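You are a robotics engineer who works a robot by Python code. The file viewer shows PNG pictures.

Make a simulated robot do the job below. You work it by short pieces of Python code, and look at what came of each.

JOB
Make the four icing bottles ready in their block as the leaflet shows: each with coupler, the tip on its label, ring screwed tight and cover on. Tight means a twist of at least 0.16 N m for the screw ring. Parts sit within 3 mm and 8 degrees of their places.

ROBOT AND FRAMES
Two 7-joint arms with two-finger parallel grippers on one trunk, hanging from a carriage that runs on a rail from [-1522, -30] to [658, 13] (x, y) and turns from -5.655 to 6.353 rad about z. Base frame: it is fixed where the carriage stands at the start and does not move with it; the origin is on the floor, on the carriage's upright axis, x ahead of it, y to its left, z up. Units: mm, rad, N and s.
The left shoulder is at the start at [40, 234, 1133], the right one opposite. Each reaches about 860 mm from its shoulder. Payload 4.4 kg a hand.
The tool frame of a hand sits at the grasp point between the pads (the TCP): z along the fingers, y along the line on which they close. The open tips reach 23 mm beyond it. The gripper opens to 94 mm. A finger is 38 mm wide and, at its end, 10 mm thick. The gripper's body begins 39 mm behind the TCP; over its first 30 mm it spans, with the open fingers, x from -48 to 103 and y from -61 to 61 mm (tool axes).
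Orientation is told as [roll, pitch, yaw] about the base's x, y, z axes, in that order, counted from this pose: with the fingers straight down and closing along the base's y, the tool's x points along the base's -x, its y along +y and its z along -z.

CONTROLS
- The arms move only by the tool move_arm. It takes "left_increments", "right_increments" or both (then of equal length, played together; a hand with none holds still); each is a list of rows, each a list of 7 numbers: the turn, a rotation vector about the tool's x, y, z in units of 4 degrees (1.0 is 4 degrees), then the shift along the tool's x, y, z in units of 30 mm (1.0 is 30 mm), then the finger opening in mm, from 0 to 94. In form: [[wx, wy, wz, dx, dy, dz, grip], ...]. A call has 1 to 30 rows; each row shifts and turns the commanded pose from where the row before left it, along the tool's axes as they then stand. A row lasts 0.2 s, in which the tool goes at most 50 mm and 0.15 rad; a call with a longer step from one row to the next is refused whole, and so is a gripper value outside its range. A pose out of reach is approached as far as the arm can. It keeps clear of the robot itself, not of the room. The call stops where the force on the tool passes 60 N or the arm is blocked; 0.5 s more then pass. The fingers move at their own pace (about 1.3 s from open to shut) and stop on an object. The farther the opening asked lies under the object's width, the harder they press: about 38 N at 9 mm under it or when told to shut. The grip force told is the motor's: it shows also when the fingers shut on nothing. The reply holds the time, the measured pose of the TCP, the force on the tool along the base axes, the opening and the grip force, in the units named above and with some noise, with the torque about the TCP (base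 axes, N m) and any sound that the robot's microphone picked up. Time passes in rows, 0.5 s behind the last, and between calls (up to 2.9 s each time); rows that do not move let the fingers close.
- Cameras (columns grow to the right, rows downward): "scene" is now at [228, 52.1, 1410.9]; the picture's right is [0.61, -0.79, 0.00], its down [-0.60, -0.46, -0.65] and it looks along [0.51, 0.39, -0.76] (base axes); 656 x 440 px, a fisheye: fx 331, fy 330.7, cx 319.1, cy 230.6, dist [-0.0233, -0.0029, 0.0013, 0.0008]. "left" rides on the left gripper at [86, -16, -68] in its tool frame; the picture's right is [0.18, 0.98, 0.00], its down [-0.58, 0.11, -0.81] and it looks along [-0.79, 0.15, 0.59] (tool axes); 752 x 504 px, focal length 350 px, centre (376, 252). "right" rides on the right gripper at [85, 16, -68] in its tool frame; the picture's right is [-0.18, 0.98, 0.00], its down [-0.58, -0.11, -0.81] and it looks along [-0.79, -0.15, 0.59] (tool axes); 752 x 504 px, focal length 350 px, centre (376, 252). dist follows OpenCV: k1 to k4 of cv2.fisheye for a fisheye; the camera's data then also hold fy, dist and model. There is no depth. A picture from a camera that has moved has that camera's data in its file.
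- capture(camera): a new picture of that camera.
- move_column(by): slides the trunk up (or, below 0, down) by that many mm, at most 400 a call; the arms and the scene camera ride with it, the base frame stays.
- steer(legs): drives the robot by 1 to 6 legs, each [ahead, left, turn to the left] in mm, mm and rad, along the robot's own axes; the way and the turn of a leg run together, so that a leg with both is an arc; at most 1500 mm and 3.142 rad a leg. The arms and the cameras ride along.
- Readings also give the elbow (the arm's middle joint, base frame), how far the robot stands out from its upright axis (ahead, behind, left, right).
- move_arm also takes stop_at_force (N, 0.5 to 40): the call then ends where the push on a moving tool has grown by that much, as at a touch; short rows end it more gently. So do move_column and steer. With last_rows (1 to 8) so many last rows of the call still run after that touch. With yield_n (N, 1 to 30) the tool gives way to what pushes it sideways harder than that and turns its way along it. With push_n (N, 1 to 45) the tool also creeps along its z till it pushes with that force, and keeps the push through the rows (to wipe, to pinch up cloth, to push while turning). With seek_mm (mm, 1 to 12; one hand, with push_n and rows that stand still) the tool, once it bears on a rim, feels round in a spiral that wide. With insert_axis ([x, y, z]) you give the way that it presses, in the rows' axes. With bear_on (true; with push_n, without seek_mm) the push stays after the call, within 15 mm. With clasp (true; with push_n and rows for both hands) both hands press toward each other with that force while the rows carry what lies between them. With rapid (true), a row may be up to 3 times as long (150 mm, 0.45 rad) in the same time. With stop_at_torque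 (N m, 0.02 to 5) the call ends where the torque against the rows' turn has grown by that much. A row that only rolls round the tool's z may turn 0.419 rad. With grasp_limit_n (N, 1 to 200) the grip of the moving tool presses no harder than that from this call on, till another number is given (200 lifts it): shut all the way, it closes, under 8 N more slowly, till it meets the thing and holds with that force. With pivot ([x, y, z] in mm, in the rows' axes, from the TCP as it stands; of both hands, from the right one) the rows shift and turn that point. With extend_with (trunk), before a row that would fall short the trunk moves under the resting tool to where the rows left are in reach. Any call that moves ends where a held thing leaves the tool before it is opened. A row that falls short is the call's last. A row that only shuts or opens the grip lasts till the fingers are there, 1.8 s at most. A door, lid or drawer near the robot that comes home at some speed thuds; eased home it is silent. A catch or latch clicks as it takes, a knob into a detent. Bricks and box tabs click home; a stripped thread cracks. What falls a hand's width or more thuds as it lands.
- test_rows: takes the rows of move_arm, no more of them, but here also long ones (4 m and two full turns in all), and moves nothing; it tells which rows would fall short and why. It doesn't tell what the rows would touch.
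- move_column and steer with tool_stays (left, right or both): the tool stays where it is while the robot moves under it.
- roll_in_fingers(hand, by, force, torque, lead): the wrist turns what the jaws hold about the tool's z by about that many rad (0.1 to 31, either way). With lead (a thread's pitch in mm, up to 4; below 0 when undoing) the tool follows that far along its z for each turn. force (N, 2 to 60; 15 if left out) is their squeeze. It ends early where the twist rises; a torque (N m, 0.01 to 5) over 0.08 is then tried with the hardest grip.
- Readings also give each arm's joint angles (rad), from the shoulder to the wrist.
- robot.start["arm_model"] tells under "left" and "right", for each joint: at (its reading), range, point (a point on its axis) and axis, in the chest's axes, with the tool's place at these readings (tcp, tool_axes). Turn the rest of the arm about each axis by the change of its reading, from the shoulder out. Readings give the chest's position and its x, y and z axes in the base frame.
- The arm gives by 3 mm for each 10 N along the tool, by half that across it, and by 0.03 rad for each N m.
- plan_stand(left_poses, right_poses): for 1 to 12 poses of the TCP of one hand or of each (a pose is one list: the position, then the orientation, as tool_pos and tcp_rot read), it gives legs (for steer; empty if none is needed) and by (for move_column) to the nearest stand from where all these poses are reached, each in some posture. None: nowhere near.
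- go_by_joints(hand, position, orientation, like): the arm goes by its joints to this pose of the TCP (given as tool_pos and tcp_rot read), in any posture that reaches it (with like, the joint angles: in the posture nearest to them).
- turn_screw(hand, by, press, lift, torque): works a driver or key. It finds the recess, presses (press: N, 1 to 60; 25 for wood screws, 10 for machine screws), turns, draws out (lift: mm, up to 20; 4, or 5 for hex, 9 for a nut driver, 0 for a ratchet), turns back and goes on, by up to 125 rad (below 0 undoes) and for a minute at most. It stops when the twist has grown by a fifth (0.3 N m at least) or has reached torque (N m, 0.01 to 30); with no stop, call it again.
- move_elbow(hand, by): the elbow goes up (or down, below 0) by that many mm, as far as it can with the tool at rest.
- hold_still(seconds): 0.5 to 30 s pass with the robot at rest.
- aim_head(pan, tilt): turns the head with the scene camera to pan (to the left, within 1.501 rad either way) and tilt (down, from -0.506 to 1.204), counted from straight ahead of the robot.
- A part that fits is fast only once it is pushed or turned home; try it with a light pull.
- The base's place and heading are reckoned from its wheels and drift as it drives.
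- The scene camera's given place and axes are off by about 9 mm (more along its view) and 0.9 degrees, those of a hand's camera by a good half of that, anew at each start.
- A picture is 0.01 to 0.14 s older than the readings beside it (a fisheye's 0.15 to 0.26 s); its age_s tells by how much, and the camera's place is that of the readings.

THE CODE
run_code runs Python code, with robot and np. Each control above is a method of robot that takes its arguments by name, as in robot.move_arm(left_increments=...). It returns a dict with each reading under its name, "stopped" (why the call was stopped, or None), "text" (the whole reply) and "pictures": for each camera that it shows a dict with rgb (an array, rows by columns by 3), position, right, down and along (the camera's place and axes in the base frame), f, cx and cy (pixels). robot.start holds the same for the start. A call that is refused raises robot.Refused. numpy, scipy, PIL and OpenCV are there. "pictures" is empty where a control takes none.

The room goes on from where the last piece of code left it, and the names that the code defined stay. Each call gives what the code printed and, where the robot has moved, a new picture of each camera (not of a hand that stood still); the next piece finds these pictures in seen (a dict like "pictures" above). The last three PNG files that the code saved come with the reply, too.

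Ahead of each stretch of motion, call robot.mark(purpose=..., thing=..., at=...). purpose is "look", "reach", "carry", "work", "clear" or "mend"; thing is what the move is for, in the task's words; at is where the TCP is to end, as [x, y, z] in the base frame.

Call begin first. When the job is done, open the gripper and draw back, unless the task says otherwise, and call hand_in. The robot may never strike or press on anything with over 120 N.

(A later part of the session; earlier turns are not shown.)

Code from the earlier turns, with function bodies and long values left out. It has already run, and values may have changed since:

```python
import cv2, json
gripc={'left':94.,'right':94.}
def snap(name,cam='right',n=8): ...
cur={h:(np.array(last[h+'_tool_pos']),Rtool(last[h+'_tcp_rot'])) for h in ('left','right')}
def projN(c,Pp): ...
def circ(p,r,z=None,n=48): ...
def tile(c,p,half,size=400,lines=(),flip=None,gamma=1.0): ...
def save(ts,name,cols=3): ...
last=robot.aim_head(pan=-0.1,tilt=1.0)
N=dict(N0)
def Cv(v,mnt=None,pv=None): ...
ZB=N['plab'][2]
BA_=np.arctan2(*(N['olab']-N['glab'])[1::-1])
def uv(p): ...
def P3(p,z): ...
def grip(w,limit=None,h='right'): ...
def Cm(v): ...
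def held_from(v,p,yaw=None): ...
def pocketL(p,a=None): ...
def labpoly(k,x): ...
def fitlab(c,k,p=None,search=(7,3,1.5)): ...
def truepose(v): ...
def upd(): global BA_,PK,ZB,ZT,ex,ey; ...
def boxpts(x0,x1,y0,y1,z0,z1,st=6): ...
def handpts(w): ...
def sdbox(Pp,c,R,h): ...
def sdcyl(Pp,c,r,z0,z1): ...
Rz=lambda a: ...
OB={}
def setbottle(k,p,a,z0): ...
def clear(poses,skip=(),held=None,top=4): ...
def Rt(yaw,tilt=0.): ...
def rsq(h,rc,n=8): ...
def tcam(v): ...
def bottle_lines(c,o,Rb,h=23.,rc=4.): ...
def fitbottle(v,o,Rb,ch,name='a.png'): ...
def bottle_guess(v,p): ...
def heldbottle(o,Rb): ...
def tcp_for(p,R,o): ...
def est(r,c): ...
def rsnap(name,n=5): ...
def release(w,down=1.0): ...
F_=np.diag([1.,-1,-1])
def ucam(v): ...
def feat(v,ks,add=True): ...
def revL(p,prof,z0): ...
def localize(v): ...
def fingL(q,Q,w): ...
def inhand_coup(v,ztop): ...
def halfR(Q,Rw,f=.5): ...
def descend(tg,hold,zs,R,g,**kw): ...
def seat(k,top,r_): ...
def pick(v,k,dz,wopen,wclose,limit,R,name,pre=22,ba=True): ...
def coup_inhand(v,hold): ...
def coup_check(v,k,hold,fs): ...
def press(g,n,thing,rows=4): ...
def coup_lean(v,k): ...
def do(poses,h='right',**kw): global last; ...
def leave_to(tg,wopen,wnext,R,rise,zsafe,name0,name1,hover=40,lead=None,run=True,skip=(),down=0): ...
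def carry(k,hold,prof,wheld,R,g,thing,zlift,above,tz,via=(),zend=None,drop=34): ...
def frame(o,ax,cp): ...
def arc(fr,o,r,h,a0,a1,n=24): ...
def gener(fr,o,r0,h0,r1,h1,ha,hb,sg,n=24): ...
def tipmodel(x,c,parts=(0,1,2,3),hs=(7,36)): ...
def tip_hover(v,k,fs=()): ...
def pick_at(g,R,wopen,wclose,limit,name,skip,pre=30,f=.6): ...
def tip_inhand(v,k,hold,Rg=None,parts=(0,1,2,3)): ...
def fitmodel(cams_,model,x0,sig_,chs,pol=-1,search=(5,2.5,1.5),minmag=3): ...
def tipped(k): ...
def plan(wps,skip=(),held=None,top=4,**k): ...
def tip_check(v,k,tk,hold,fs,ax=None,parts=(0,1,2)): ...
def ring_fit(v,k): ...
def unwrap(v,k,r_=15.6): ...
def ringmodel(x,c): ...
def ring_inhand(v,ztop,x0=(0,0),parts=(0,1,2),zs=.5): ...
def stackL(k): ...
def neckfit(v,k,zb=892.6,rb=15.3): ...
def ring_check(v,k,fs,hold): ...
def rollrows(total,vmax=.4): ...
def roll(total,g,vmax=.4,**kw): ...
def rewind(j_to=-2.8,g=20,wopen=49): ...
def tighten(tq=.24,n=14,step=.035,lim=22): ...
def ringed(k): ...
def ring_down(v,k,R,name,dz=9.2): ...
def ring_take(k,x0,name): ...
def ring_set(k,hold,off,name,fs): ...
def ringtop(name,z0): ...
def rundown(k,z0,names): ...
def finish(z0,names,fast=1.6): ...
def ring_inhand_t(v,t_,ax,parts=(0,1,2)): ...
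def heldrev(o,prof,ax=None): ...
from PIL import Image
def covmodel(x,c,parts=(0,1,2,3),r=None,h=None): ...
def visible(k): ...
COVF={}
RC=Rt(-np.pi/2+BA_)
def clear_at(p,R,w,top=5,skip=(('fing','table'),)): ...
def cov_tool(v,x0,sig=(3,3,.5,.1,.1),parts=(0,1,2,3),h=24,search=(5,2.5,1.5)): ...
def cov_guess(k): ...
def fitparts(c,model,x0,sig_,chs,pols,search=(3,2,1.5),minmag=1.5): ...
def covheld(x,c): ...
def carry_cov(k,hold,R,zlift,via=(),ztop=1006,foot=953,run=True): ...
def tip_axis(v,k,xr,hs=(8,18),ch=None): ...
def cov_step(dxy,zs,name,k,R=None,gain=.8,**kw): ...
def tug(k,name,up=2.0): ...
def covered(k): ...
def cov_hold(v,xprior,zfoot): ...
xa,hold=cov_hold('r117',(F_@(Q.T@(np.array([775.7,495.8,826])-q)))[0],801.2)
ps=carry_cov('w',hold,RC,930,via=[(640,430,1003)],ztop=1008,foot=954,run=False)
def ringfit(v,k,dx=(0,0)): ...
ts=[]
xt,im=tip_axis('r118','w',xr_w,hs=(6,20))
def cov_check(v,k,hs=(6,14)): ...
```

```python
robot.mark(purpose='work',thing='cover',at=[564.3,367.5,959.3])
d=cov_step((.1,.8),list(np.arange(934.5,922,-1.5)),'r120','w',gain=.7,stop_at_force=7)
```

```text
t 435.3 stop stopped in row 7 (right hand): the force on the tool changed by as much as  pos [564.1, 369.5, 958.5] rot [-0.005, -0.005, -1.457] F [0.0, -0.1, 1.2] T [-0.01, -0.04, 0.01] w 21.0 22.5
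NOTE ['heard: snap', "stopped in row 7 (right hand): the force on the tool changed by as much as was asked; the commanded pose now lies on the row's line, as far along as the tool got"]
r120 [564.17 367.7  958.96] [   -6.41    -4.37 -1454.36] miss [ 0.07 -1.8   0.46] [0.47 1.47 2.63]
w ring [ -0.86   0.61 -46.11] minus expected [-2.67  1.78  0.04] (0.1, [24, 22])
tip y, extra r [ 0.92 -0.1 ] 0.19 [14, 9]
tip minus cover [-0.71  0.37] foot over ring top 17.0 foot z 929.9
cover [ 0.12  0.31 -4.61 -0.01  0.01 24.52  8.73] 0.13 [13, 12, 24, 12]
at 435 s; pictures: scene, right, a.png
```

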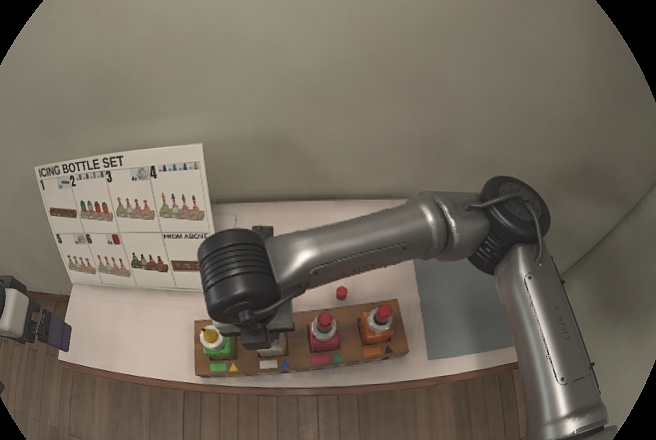

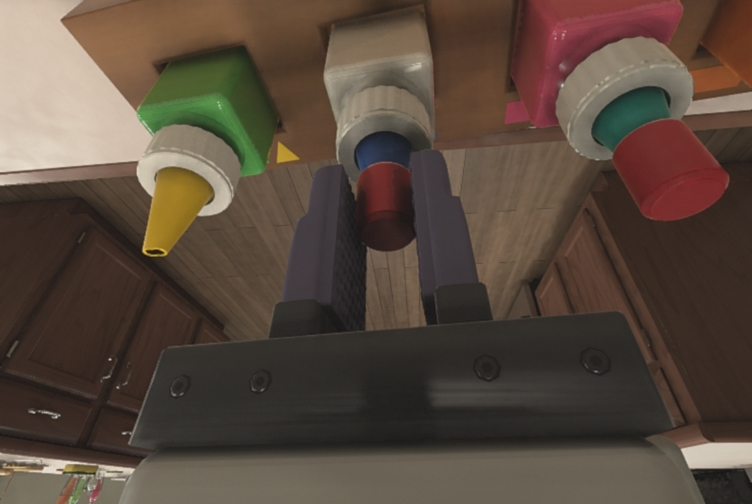

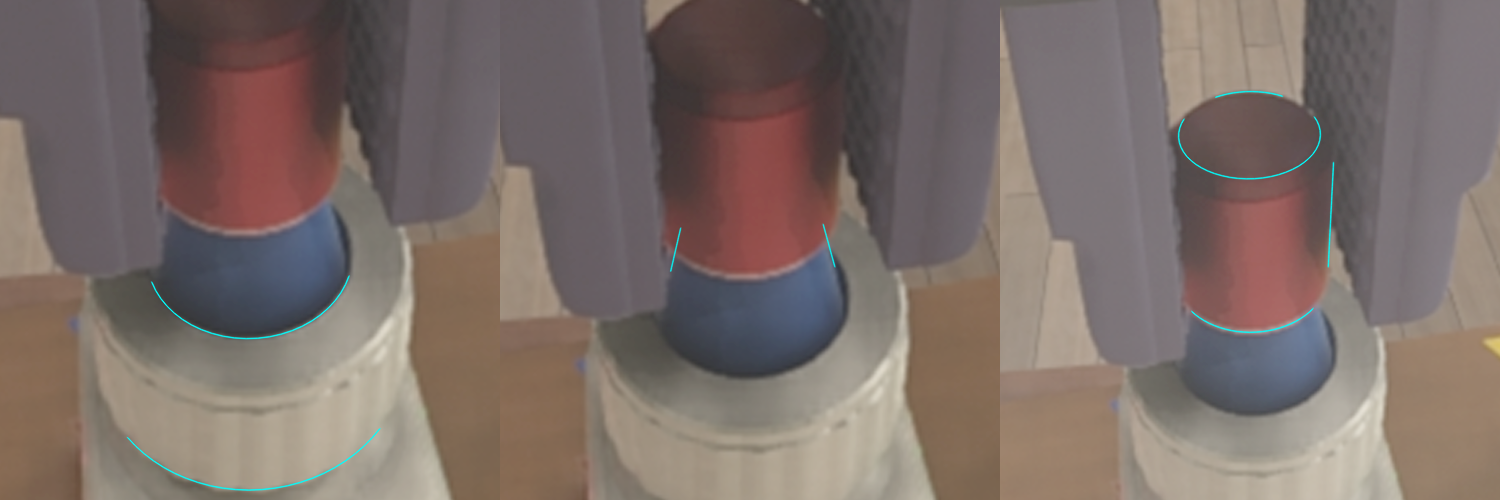

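```python
ZR=XRL[2]; XR=XRL[:2]
p,R=cur['right']; top=p+[0,0,1.9]
robot.mark(purpose='work',thing='cover',at=[float(x) for x in top])
do([((p+top)/2,R,5),(top,R,5)]); c0=cur['right']; rsnap('r121',4); cur['right']=c0
for v in ('r120','r121'): ring_inhand(v,ZR,XR,parts=(0,2),zs=.02)
covered('w')
g1=np.array([689.4,472.0,829.3])+5.5*RC[:,0]; print(g1); clear_at(g1,RC,40)
ps=leave_to(g1,42,40,RC,45,1000,'cover','cover',hover=36,lead=[(np.array([640,465,985.]),RC,40)],down=1.4,run=False)
print([tuple(np.round(p).astype(int).tolist()) for p,_,_ in ps])
```

```text
t 436.0 stop  pos [565.7, 370.3, 960.6] rot [-0.005, -0.005, -1.457] F [0.0, 1.1, -1.9] T [0.04, -0.03, 0.03] w 21.0 22.1
r121 [564.75 368.36 960.92] [   -5.06    -3.87 -1454.91] miss [0.58 0.65 0.06] [ 0.65 -1.28 -0.54]
ring top [ -0.8    0.57 -46.11] 0.11 [[24, 23]]
ring top [ -0.6    0.53 -46.11] 0.12 [[24, 24]]
[688.76 477.46 829.3 ]
clear: [('box', 'obody', 9.0, 0), ('box', 'pbody', 9.2, 0), ('fing', 'cov1', 9.4, 0), ('box', 'oring', 18.1, 0), ('box', 'pring', 20.7, 0)]
10 every row is in reach
clear: [('fing', 'wcov', 9.4, 0), ('fing', 'wtop2', 13.3, 0), ('fing', 'wtop3', 13.5, 0), ('box', 'oring', 18.6, 9), ('fing', 'cov1', 20.6, 9)]
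wrist-shoulder 439..466
[(564, 368, 974), (566, 369, 996), (583, 392, 1001), (606, 422, 994), (629, 449, 986), (651, 466, 966), (671, 473, 936), (687, 477, 903), (689, 477, 878), (689, 477, 865)]
at 436 s; pictures: scene
```

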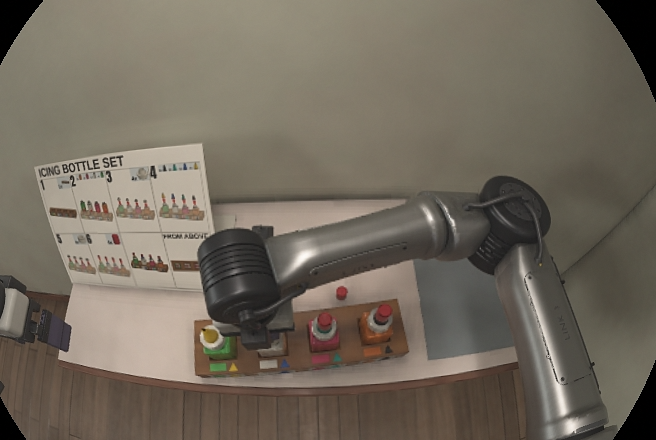

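```python
p,R=cur['right']; do([(p-[0,0,1.3],R,5),(p-[0,0,2.5],R,5)])
leave_to(g1,42,40,RC,45,1000,'cover','cover',hover=36,lead=[(np.array([640,468,985.]),RC,40)],down=0)
rsnap('r122')
COVF['cov1'][3:5]=0; x0=cov_guess('cov1'); print(x0)
x,im=cov_tool('r122',x0,sig=(3,3,.7,.02,.02)); save([im],'a.png',1)
q,Q=cur['right']; c1=q+Q@(F_@x[:3]); print(c1,N['cov1'],last['right_joint angles'])
```

```text
t 436.7 stop  pos [564.1, 368.9, 959.9] rot [-0.005, -0.005, -1.457] F [0.8, 0.0, 1.4] T [0.02, -0.02, 0.02] w 21.0 22.4
10 every row is in reach
clear: [('fing', 'wcov', 9.4, 0), ('fing', 'wtop2', 12.0, 0), ('fing', 'wtop3', 13.5, 0), ('box', 'oring', 18.6, 9), ('fing', 'cov1', 20.6, 9)]
wrist-shoulder 439..466
t 437.4 stop  pos [564.8, 368.6, 958.5] rot [-0.005, -0.005, -1.457] F [-0.6, -0.2, 0.2] T [0.01, -0.02, 0.02] w 41.9 0.0
t 439.9 stop  pos [689.7, 476.7, 864.7] rot [0.009, -0.001, -1.454] F [0.7, -0.5, -0.2] T [-0.03, -0.03, 0.0] w 39.8 0.0
r122 [689.09 475.87 865.23] [    7.28    -0.32 -1454.57] miss [ 0.33 -1.59 -0.07] [ 0.53 -7.26 -0.05]
[ -3.16   0.53 -41.23  -0.    -0.01]
cover top (upright tool frame) [ -3.58  -0.32 -40.55] [ 1.1 -0.6] 0.2 [[24, 24, 24, 24]]
[690.12 472.37 824.68] [689.24 472.7  824.  ] [1.321, 0.482, -1.573, 1.876, -1.817, 1.532, 1.351]
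at 440 s; pictures: scene, right, a.png
```

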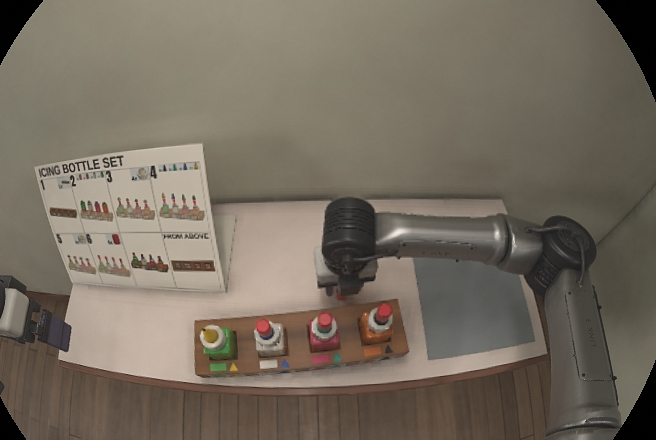

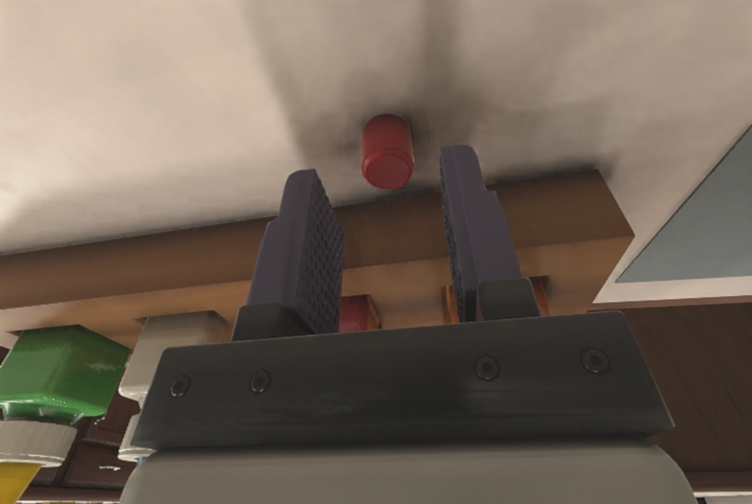

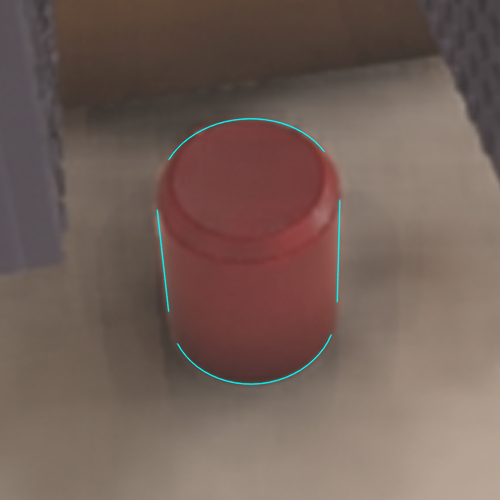

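```python
pick_at(np.array([689.8,477.0,829.5]),RC,40,5,25,'r123',['cov1'],pre=20)
q,Q=cur['right']
xa,hold=cov_hold('r123',(F_@(Q.T@(np.array([689.9,472.3,826])-q)))[0],801.2); print(hold)
RG=Rt(np.radians(-100))
for R_ in (RC,RG):
    ps=carry_cov('g',hold,R_,935,via=[(560,430,1003)],ztop=1008,foot=954,run=False)
    clear(ps,skip=tuple(k for k in OB if k!='leaf'),top=2)
print([tuple(np.round(p).astype(int).tolist()) for p,_,_ in ps]); print(OB['leaf'])
```

```text
clear: [('fing', 'table', 4.0, 3), ('box', 'obody', 8.4, 3), ('box', 'pbody', 8.9, 3)]
t 441.1 stop  pos [689.9, 479.4, 829.8] rot [-0.002, 0.002, -1.457] F [-0.2, -0.1, 0.1] T [0.01, -0.02, 0.01] w 39.8 0.1
t 442.5 stop  pos [690.5, 479.9, 831.0] rot [-0.002, 0.003, -1.457] F [0.3, -0.5, 0.3] T [0.01, -0.01, -0.02] w 20.4 22.5
r123 [689.65 478.35 831.01] [   -1.16     2.88 -1455.78] miss [-0.15  1.35  1.51] [ 2.52  4.39 -1.24]
cover [-5.68  0.46 -5.59  0.   -0.   24.33  8.67] 0.2 [22, 0, 18, 23] priors -6.048928832262597 -5.408560892010769
[-5.71 -0.46 29.92]
13 every row is in reach
clear: [('held', 'gtop3', 6.8, 12), ('box', 'obody', 9.5, 0), ('box', 'pbody', 10.0, 0), ('fing', 'gtop3', 12.9, 12), ('box', 'oring', 18.0, 0)]
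wrist-shoulder 457..507
clear: [('cam', 'leaf', 107.8, 8), ('house', 'leaf', 136.9, 6)]
13 every row is in reach
clear: [('held', 'gtop3', 6.8, 12), ('box', 'obody', 9.5, 0), ('box', 'pbody', 10.0, 0), ('fing', 'gtop3', 12.9, 12), ('box', 'oring', 18.0, 0)]
wrist-shoulder 457..506
clear: [('cam', 'leaf', 123.5, 12), ('house', 'leaf', 130.7, 7)]
[(689, 478, 841), (689, 478, 860), (688, 477, 889), (681, 475, 924), (660, 467, 949), (628, 455, 966), (596, 443, 984), (564, 429, 998), (533, 409, 1005), (503, 385, 1006), (481, 368, 1007), (476, 365, 994), (476, 365, 984)]
('b', array([248. , 553. , 932.5]), array([[ 1.  ,  0.  ,  0.  ],
       [ 0.  ,  0.5 , -0.87],
       [ 0.  ,  0.87,  0.5 ]]), array([210., 151.,   2.]))
at 443 s; pictures: scene, right, a.png
```

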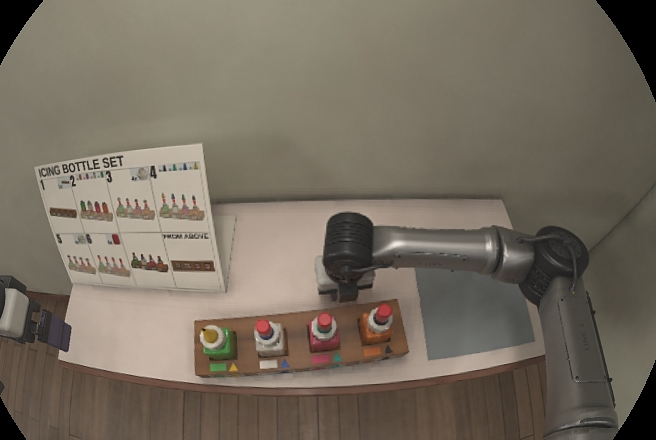

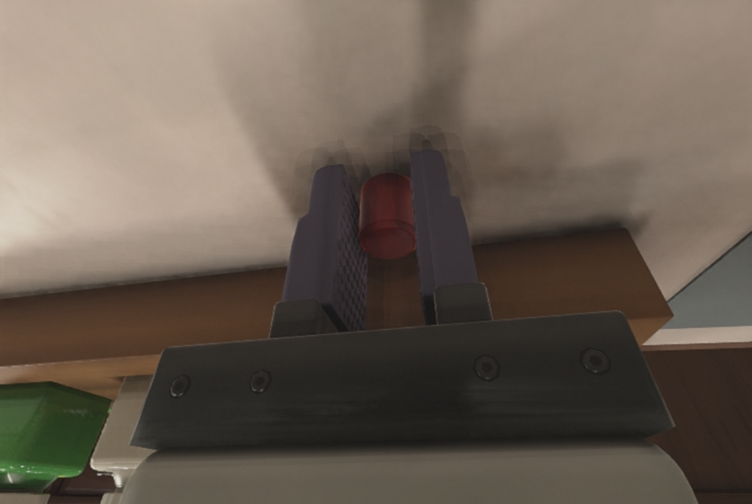

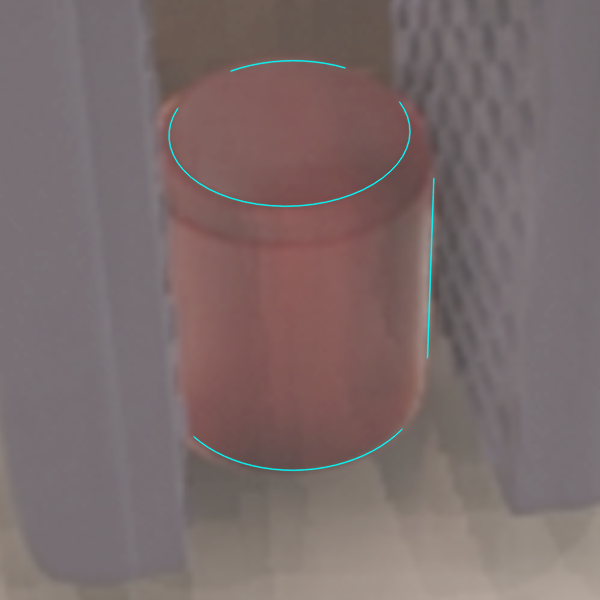

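```python
gC0=N['gC'].copy(); N['gC']=gC0+[-.5,-2.6,0]
try: carry_cov('g',hold,RC,935,via=[(560,430,1003)],ztop=1008,foot=954)
finally: N['gC']=gC0
rsnap('r124'); d=cov_check('r124','g',hs=(6,20))
```

```text
13 every row is in reach
clear: [('held', 'gtop3', 5.7, 12), ('box', 'obody', 9.5, 0), ('box', 'pbody', 10.0, 0), ('fing', 'gtop3', 13.0, 12), ('box', 'oring', 18.0, 0)]
wrist-shoulder 456..506
t 445.5 stop  pos [473.1, 363.3, 982.8] rot [-0.002, 0.002, -1.457] F [0.9, -0.7, -0.2] T [0.02, -0.02, -0.04] w 20.4 22.3
r124 [473.57 362.53 982.92] [   -1.57     1.35 -1456.12] miss [-0.54  0.42 -1.  ] [ 1.16  1.72 -1.61]
g ring [ -4.96  -0.35 -70.16] minus expected [-1.21  0.59 -0.05] (0.11, [24, 24])
tip y, extra r [-0.12  0.12] 0.1 [24, 24]
tip minus cover [ 0.75 -0.58] foot over ring top 40.2 foot z 953.0
cover [-5.52  0.37 -5.42 -0.    0.01 24.45  8.69] 0.19 [9, 12, 24, 14]
at 445 s; pictures: scene, right, a.png
```

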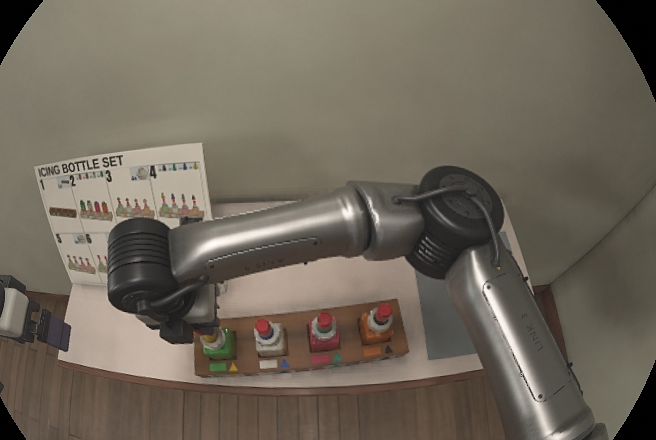

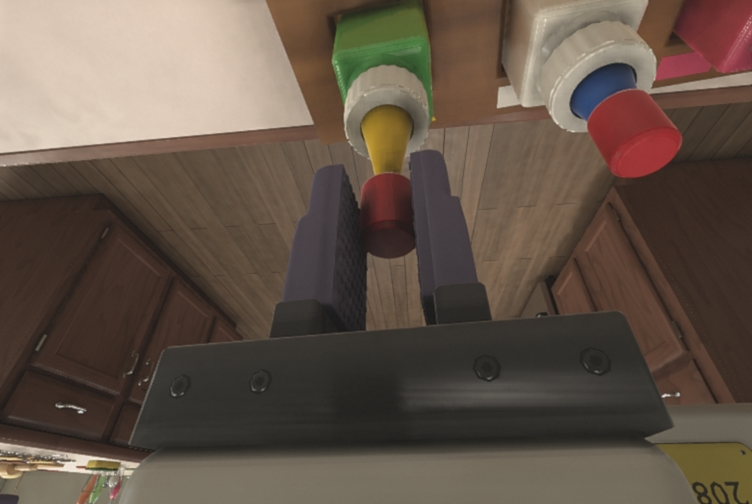

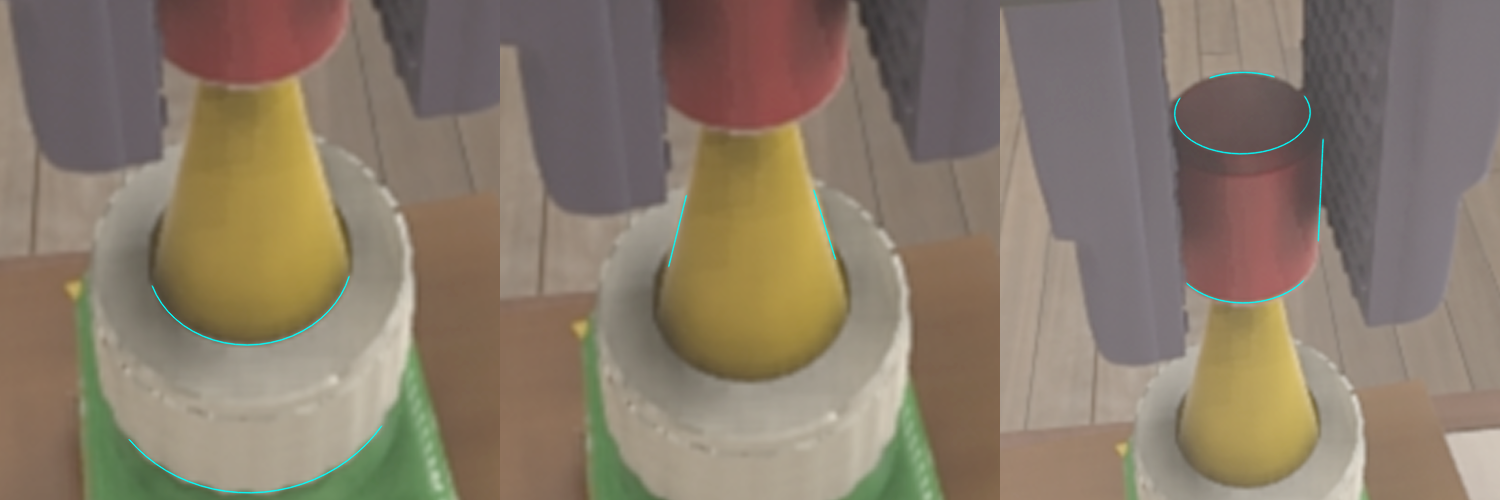

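```python
d=cov_step((1.1,0),[951,945,940,937],'r125','g',gain=1,stop_at_force=3)
```

```text
t 446.8 stop  pos [473.6, 363.8, 966.6] rot [-0.002, 0.003, -1.457] F [-1.2, -0.9, 0.7] T [-0.01, 0.02, -0.01] w 20.4 22.0
r125 [473.85 363.82 967.25] [   -2.36     2.45 -1455.  ] miss [0.41 0.21 0.33] [1.01 0.91 1.13]
g ring [ -7.11  -0.24 -54.46] minus expected [-2.06  0.29 -0.02] (0.12, [24, 24])
tip y, extra r [ 0.55 -0.39] 0.04 [24, 14]
tip minus cover [-1.4   0.09] foot over ring top 24.5 foot z 937.3
cover [-5.57  0.44 -5.39 -0.    0.01 24.44  8.67] 0.17 [10, 12, 24, 14]
at 447 s; pictures: scene, right, a.png
```

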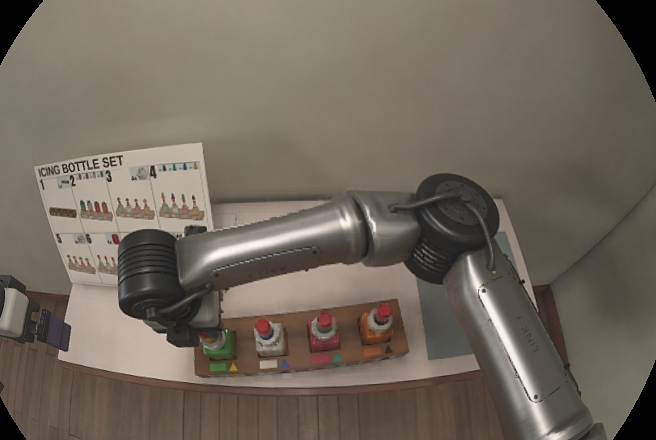

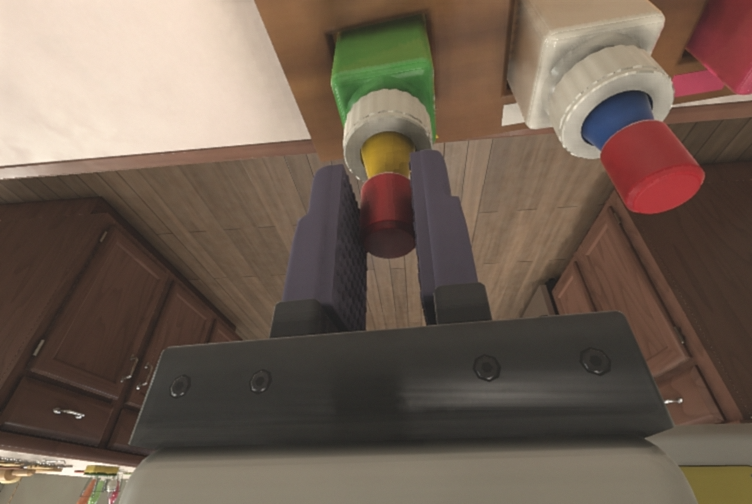

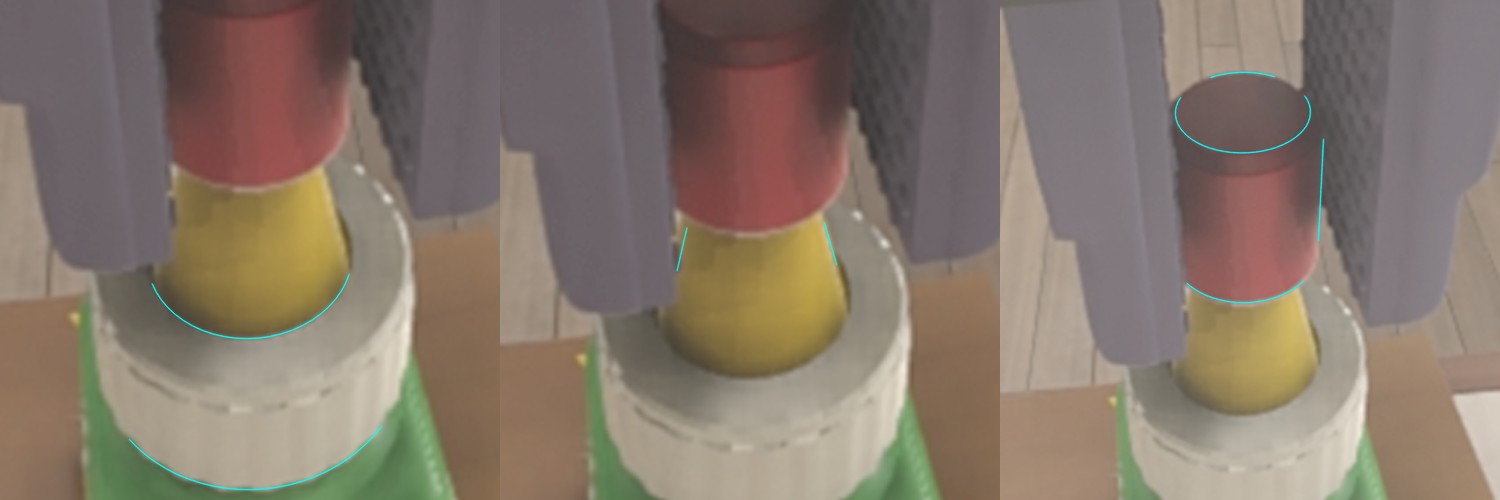

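```python
robot.mark(purpose='work',thing='cover',at=[474.,363.3,960])
d=cov_step((-.9,-.4),list(np.arange(935.5,922,-1.5)),'r126','g',gain=.7,stop_at_force=7)
```

```text
t 448.9 stop stopped in row 8 (right hand): the force on the tool changed by as much as  pos [476.0, 364.8, 959.5] rot [-0.002, 0.002, -1.457] F [0.8, 0.2, 0.7] T [-0.04, 0.04, -0.01] w 20.4 22.2
NOTE ['heard: snap', "stopped in row 8 (right hand): the force on the tool changed by as much as was asked; the commanded pose now lies on the row's line, as far along as the tool got"]
r126 [475.37 363.25 959.38] [   -1.85     1.47 -1454.31] miss [-0.63 -1.55 -0.12] [-0.51 -0.21  2.69]
g ring [ -6.26   0.29 -46.59] minus expected [-2.03 -0.67 -0.02] (0.12, [20, 24])
tip y, extra r [ 0.47 -0.03] 0.26 [18, 21]
tip minus cover [-0.56  0.01] foot over ring top 16.7 foot z 929.4
cover [-5.56  0.32 -5.43  0.    0.01 24.4   8.68] 0.22 [9, 12, 24, 13]
at 449 s; pictures: scene, right, a.png
```

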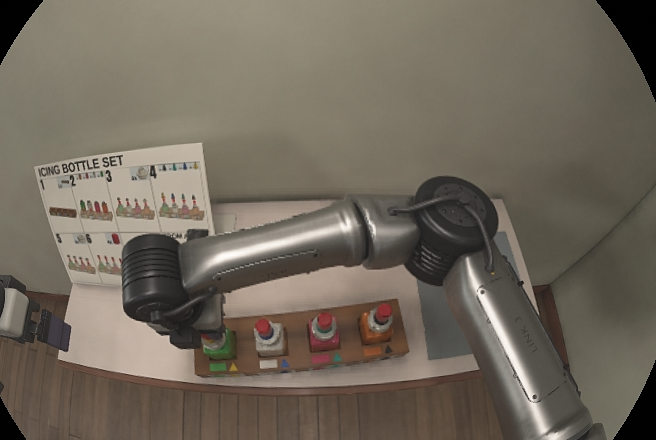

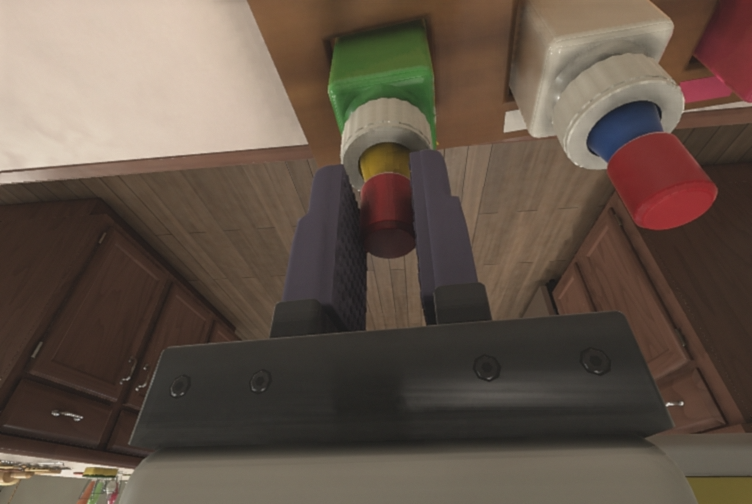

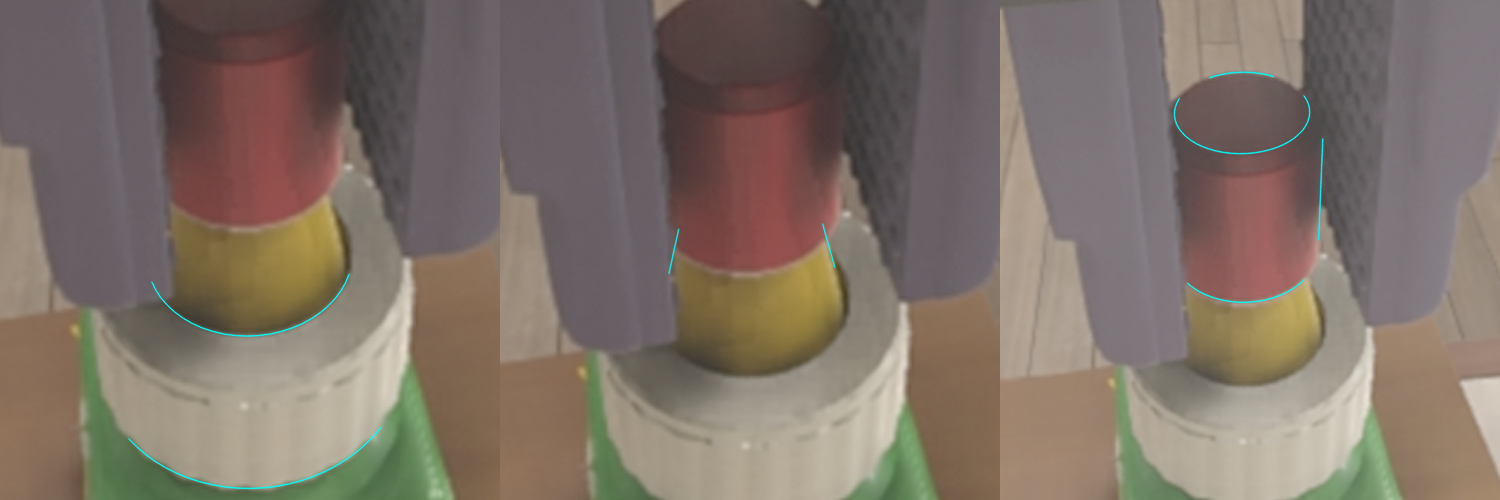

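```python
ZR=XRL[2]; XR=XRL[:2]
p,R=cur['right']; top=p+[0,0,1.9]
robot.mark(purpose='work',thing='cover',at=[float(x) for x in top])
do([((p+top)/2,R,5),(top,R,5)]); c0=cur['right']; rsnap('r127',4); print('rose',cur['right'][0][2]-p[2]); cur['right']=c0
for v in ('r126','r127'): ring_inhand(v,ZR,XR,parts=(0,2),zs=.02)
covered('g')
g0=gripc['right']; gripc['right']=44
pe=np.array([625,500,1045.])
psf=plan([(P3(top,1015),RC,44),(pe,RC,94)],top=5,blend=40); gripc['right']=g0
print([tuple(np.round(p).astype(int).tolist())+(g,) for p,_,g in psf])
```

```text
t 449.6 stop  pos [474.7, 363.4, 961.4] rot [-0.002, 0.003, -1.457] F [-0.6, 0.3, -1.2] T [0.03, 0.02, -0.01] w 20.4 22.2
r127 [474.64 363.33 961.56] [   -2.08     1.94 -1454.66] miss [-0.72  0.08  0.28] [ 0.44  0.28 -0.35]
rose 2.1807170865746457
ring top [ -6.21   0.3  -46.59] 0.16 [[20, 24]]
ring top [ -6.17   0.33 -46.59] 0.19 [[20, 24]]
9 every row is in reach
clear: [('fing', 'gcov', 10.5, 0), ('fing', 'gtop2', 14.5, 0), ('fing', 'gtop3', 14.6, 0), ('fing', 'gtop', 24.4, 0), ('fing', 'gring', 29.4, 0)]
wrist-shoulder 498..510
[(475, 363, 974, 44.0), (476, 364, 998, 44.0), (490, 377, 1018, 94.0), (517, 401, 1023, 94.0), (544, 426, 1029, 94.0), (571, 451, 1034, 94.0), (598, 475, 1040, 94.0), (616, 492, 1043, 94.0), (625, 500, 1045, 94.0)]
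at 450 s; pictures: scene
```

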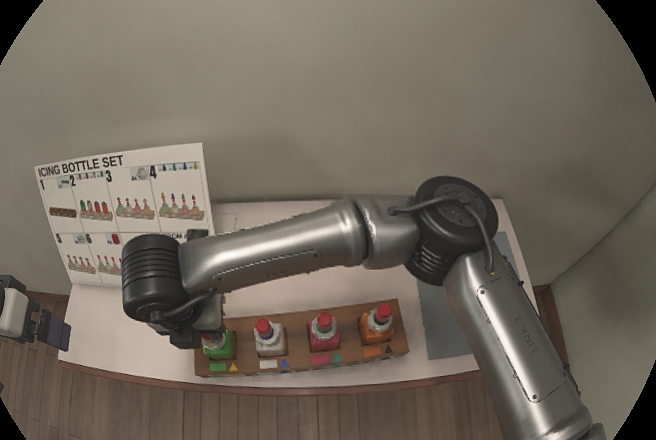

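```python
p,R=cur['right']; do([(p-[0,0,1.3],R,5),(p-[0,0,2.6],R,5)])
robot.mark(purpose='clear',thing='cover',at=[float(x) for x in pe])
release(44,0)
p,R=cur['right']
do(plan([(P3(p,1015),RC,44),(pe,RC,94)],top=3,blend=40))
rsnap('r128',6); s=snap('sEnd','scene',6)
Image.fromarray(cv2.resize(np.clip(s['rgb'],0,255).astype(np.uint8)[280:400,170:440],None,fx=5,fy=5,interpolation=cv2.INTER_CUBIC)).save('a.png')
c=Cv('r128')
save([tile(c,P3(N[k+'C'],905),62,450,[],gamma=.85) for k in 'gwpo'],'b.png',4)
```

```text
t 450.2 stop  pos [473.8, 363.7, 961.3] rot [-0.002, 0.003, -1.457] F [-0.6, 0.4, -0.2] T [0.03, 0.04, 0.02] w 20.4 21.9
t 451.0 stop  pos [474.6, 363.5, 959.4] rot [-0.002, 0.003, -1.457] F [0.0, -0.5, 0.2] T [-0.01, -0.01, 0.01] w 44.4 0.2
9 every row is in reach
clear: [('fing', 'gcov', 10.4, 0), ('fing', 'gtop2', 13.2, 0), ('fing', 'gtop3', 14.6, 0)]
wrist-shoulder 498..510
t 453.3 stop  pos [625.4, 500.7, 1045.9] rot [0.001, 0.002, -1.454] F [0.2, 0.3, -1.1] T [0.01, -0.02, 0.02] w 93.8 0.1
r128 [ 624.86  499.68 1045.8 ] [    2.28     2.77 -1454.99] miss [-0.14 -0.32  0.8 ] [ 3.01 -1.94 -0.48]
at 453 s; pictures: scene, right, a.png, b.png
```

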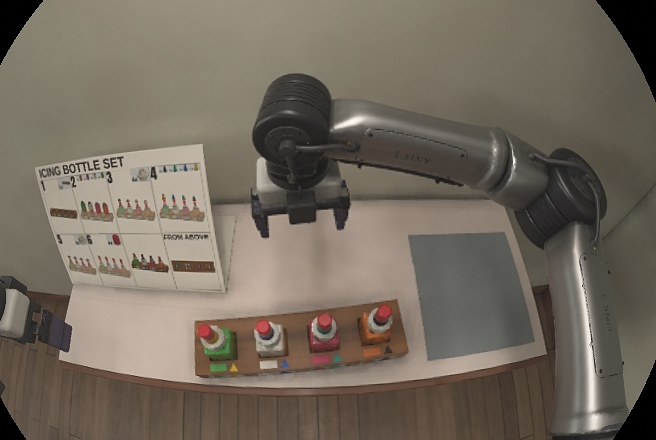

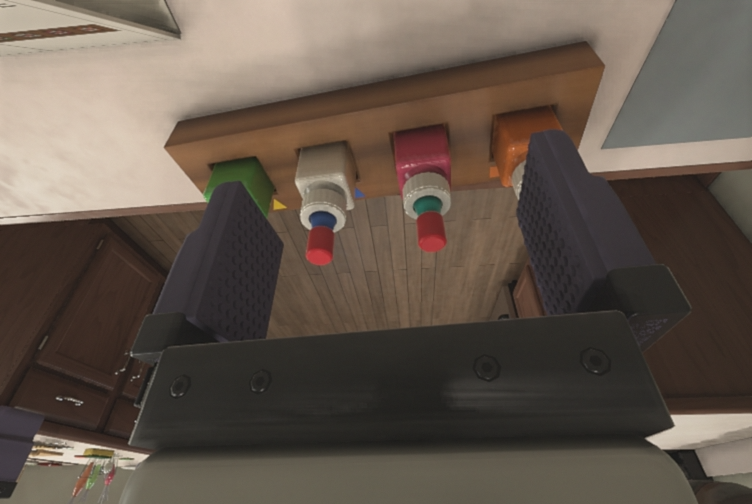

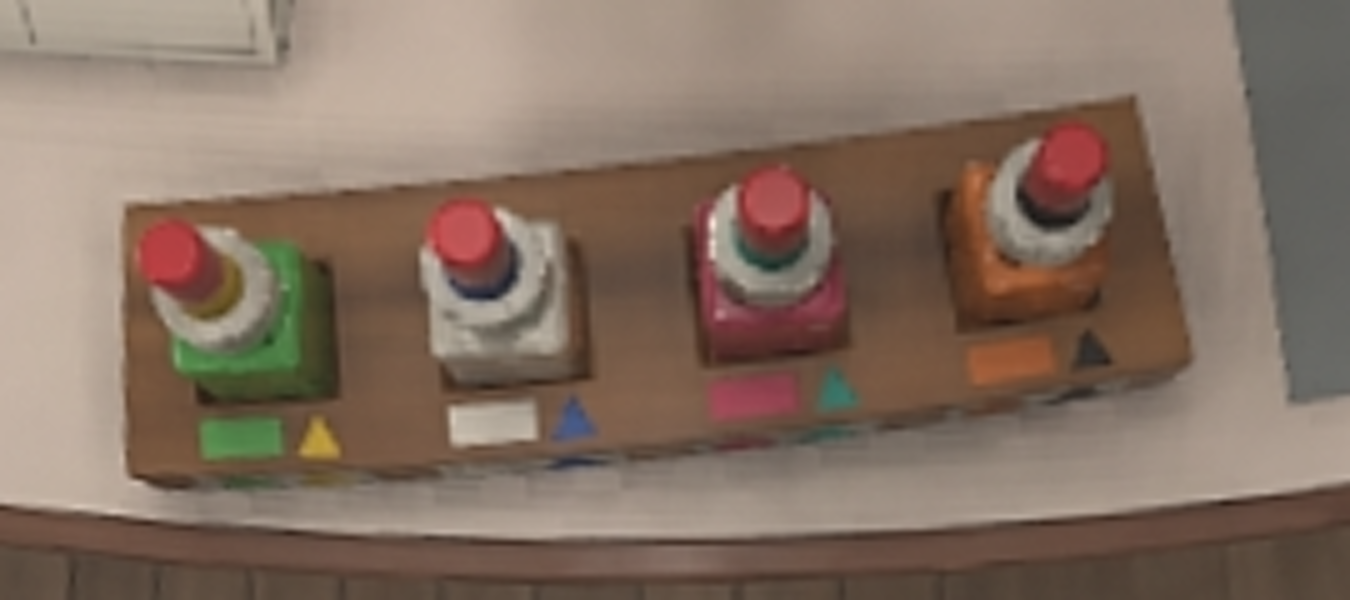

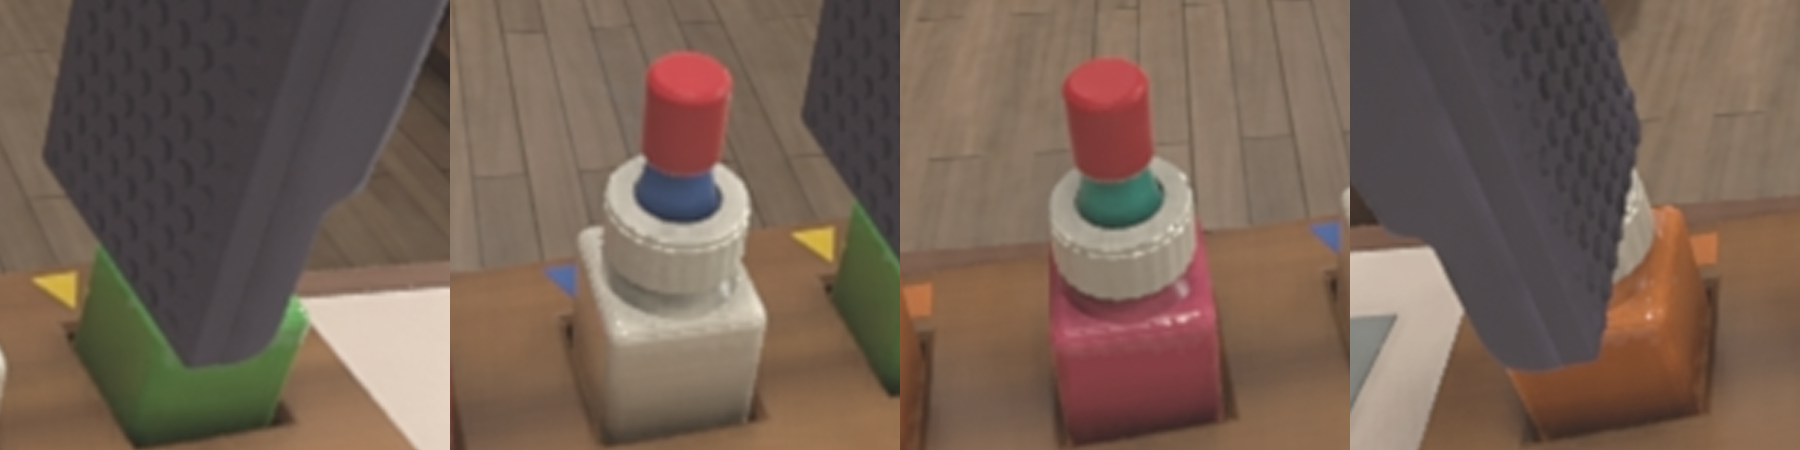

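```python
ex=np.array([np.cos(BA_),np.sin(BA_),0]); ey=np.array([-np.sin(BA_),np.cos(BA_),0])
def rect(c,ctr,half=40,size=480):
    g=(np.arange(size)+.5)/size*2*half-half; X,Y=np.meshgrid(g,-g); Pp=ctr+X.reshape(-1,1)*ex+Y.reshape(-1,1)*ey
    U=projN(c,Pp).reshape(size,size,2).astype(np.float32)-(0 if c.get('model')=='fisheye' else .5)
    im=cv2.remap(np.clip(c['rgb'],0,255).astype(np.uint8),U[...,0],U[...,1],cv2.INTER_CUBIC); im=(255*(im/255.)**.65).astype(np.uint8)
    for t in range(0,size,60):
        im[t,::4]=(0,255,255); im[::4,t]=(0,255,255)
    return im
c=Cv('r128')
ts=[rect(c,P3(N[k+'C'],ZB)) for k in 'gwpo']
save(ts,'a.png',4)
sl=snap('lEnd','left',5); Image.fromarray(np.clip(sl['rgb'],0,255).astype(np.uint8)).save('b.png')
cs=Cv('sEnd')
save([tile(cs,P3(N[k+'C'],920),45,450,[circ(P3(N[k+'C'],954.3),9.5),circ(P3(N[k+'C'],912.8),19)],gamma=.85) for k in 'gwpo'],'c.png',4)
print(OB['gbody'])
```

```text
('b', array([474.55, 357.7 , 850.7 ]), array([[ 0.99, -0.12,  0.  ],
       [ 0.12,  0.99,  0.  ],
       [ 0.  ,  0.  ,  1.  ]]), array([23., 23., 36.]))
at 453 s; pictures: a.png, b.png, c.png
```

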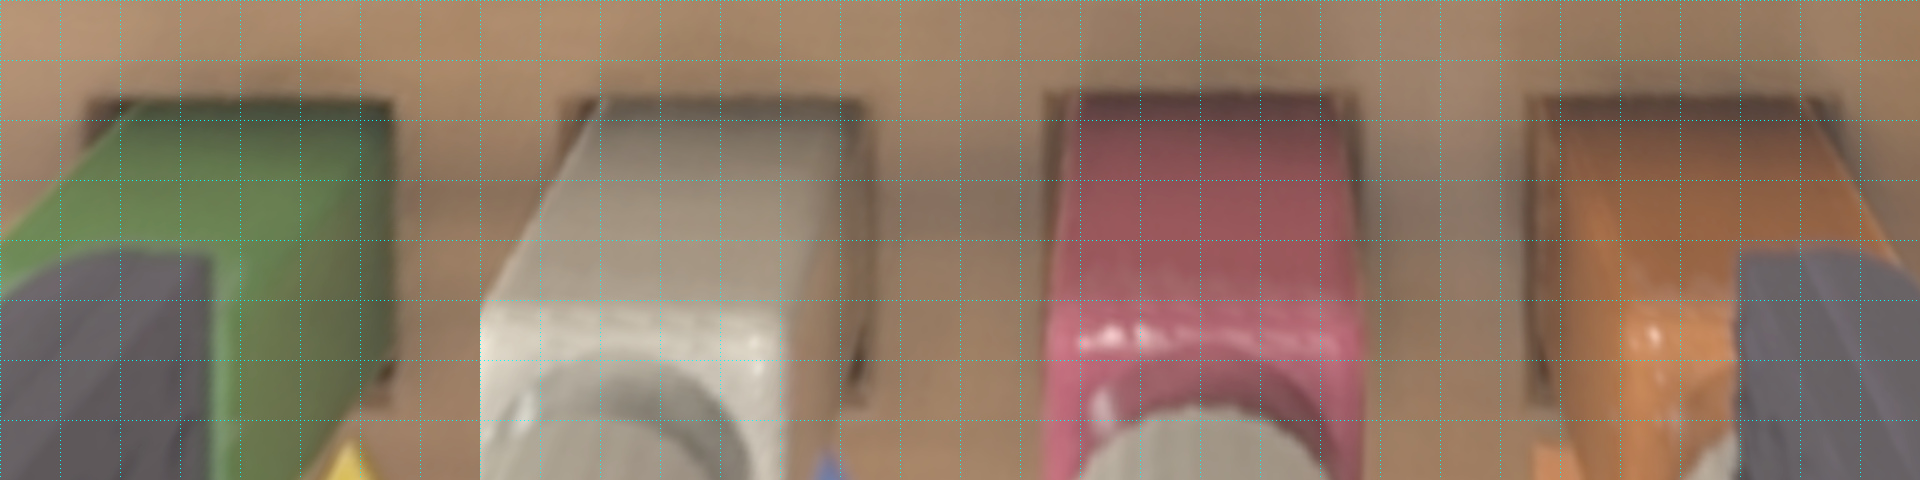

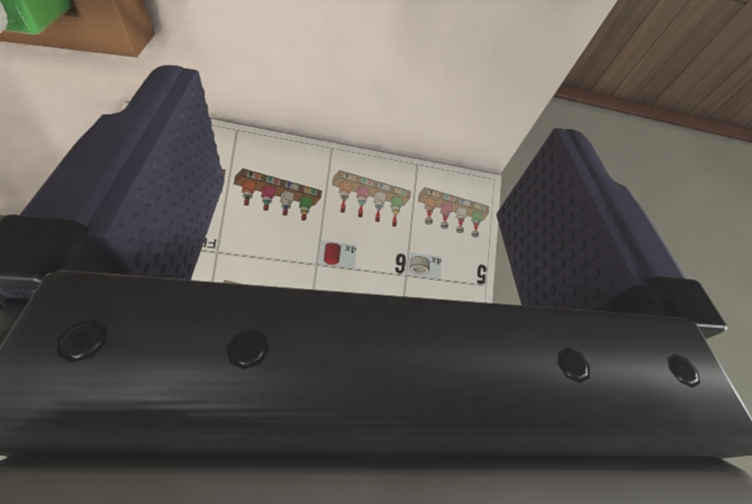

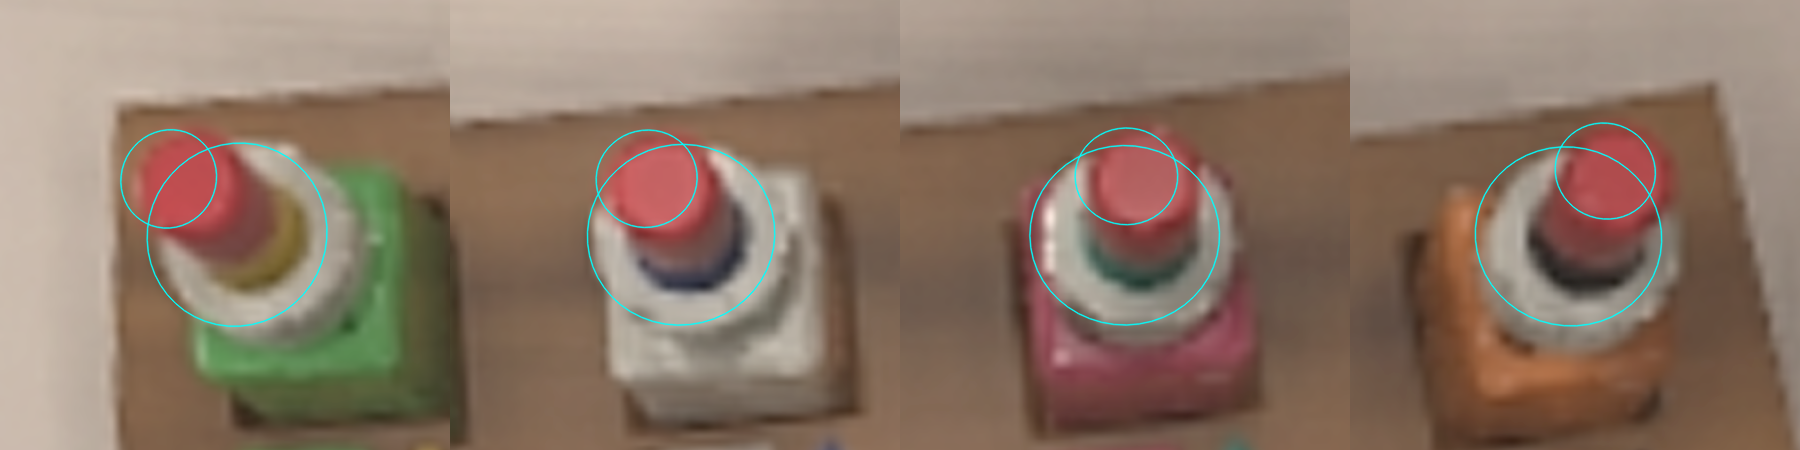

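Request:
hand_in()

```text
Handed in.
```

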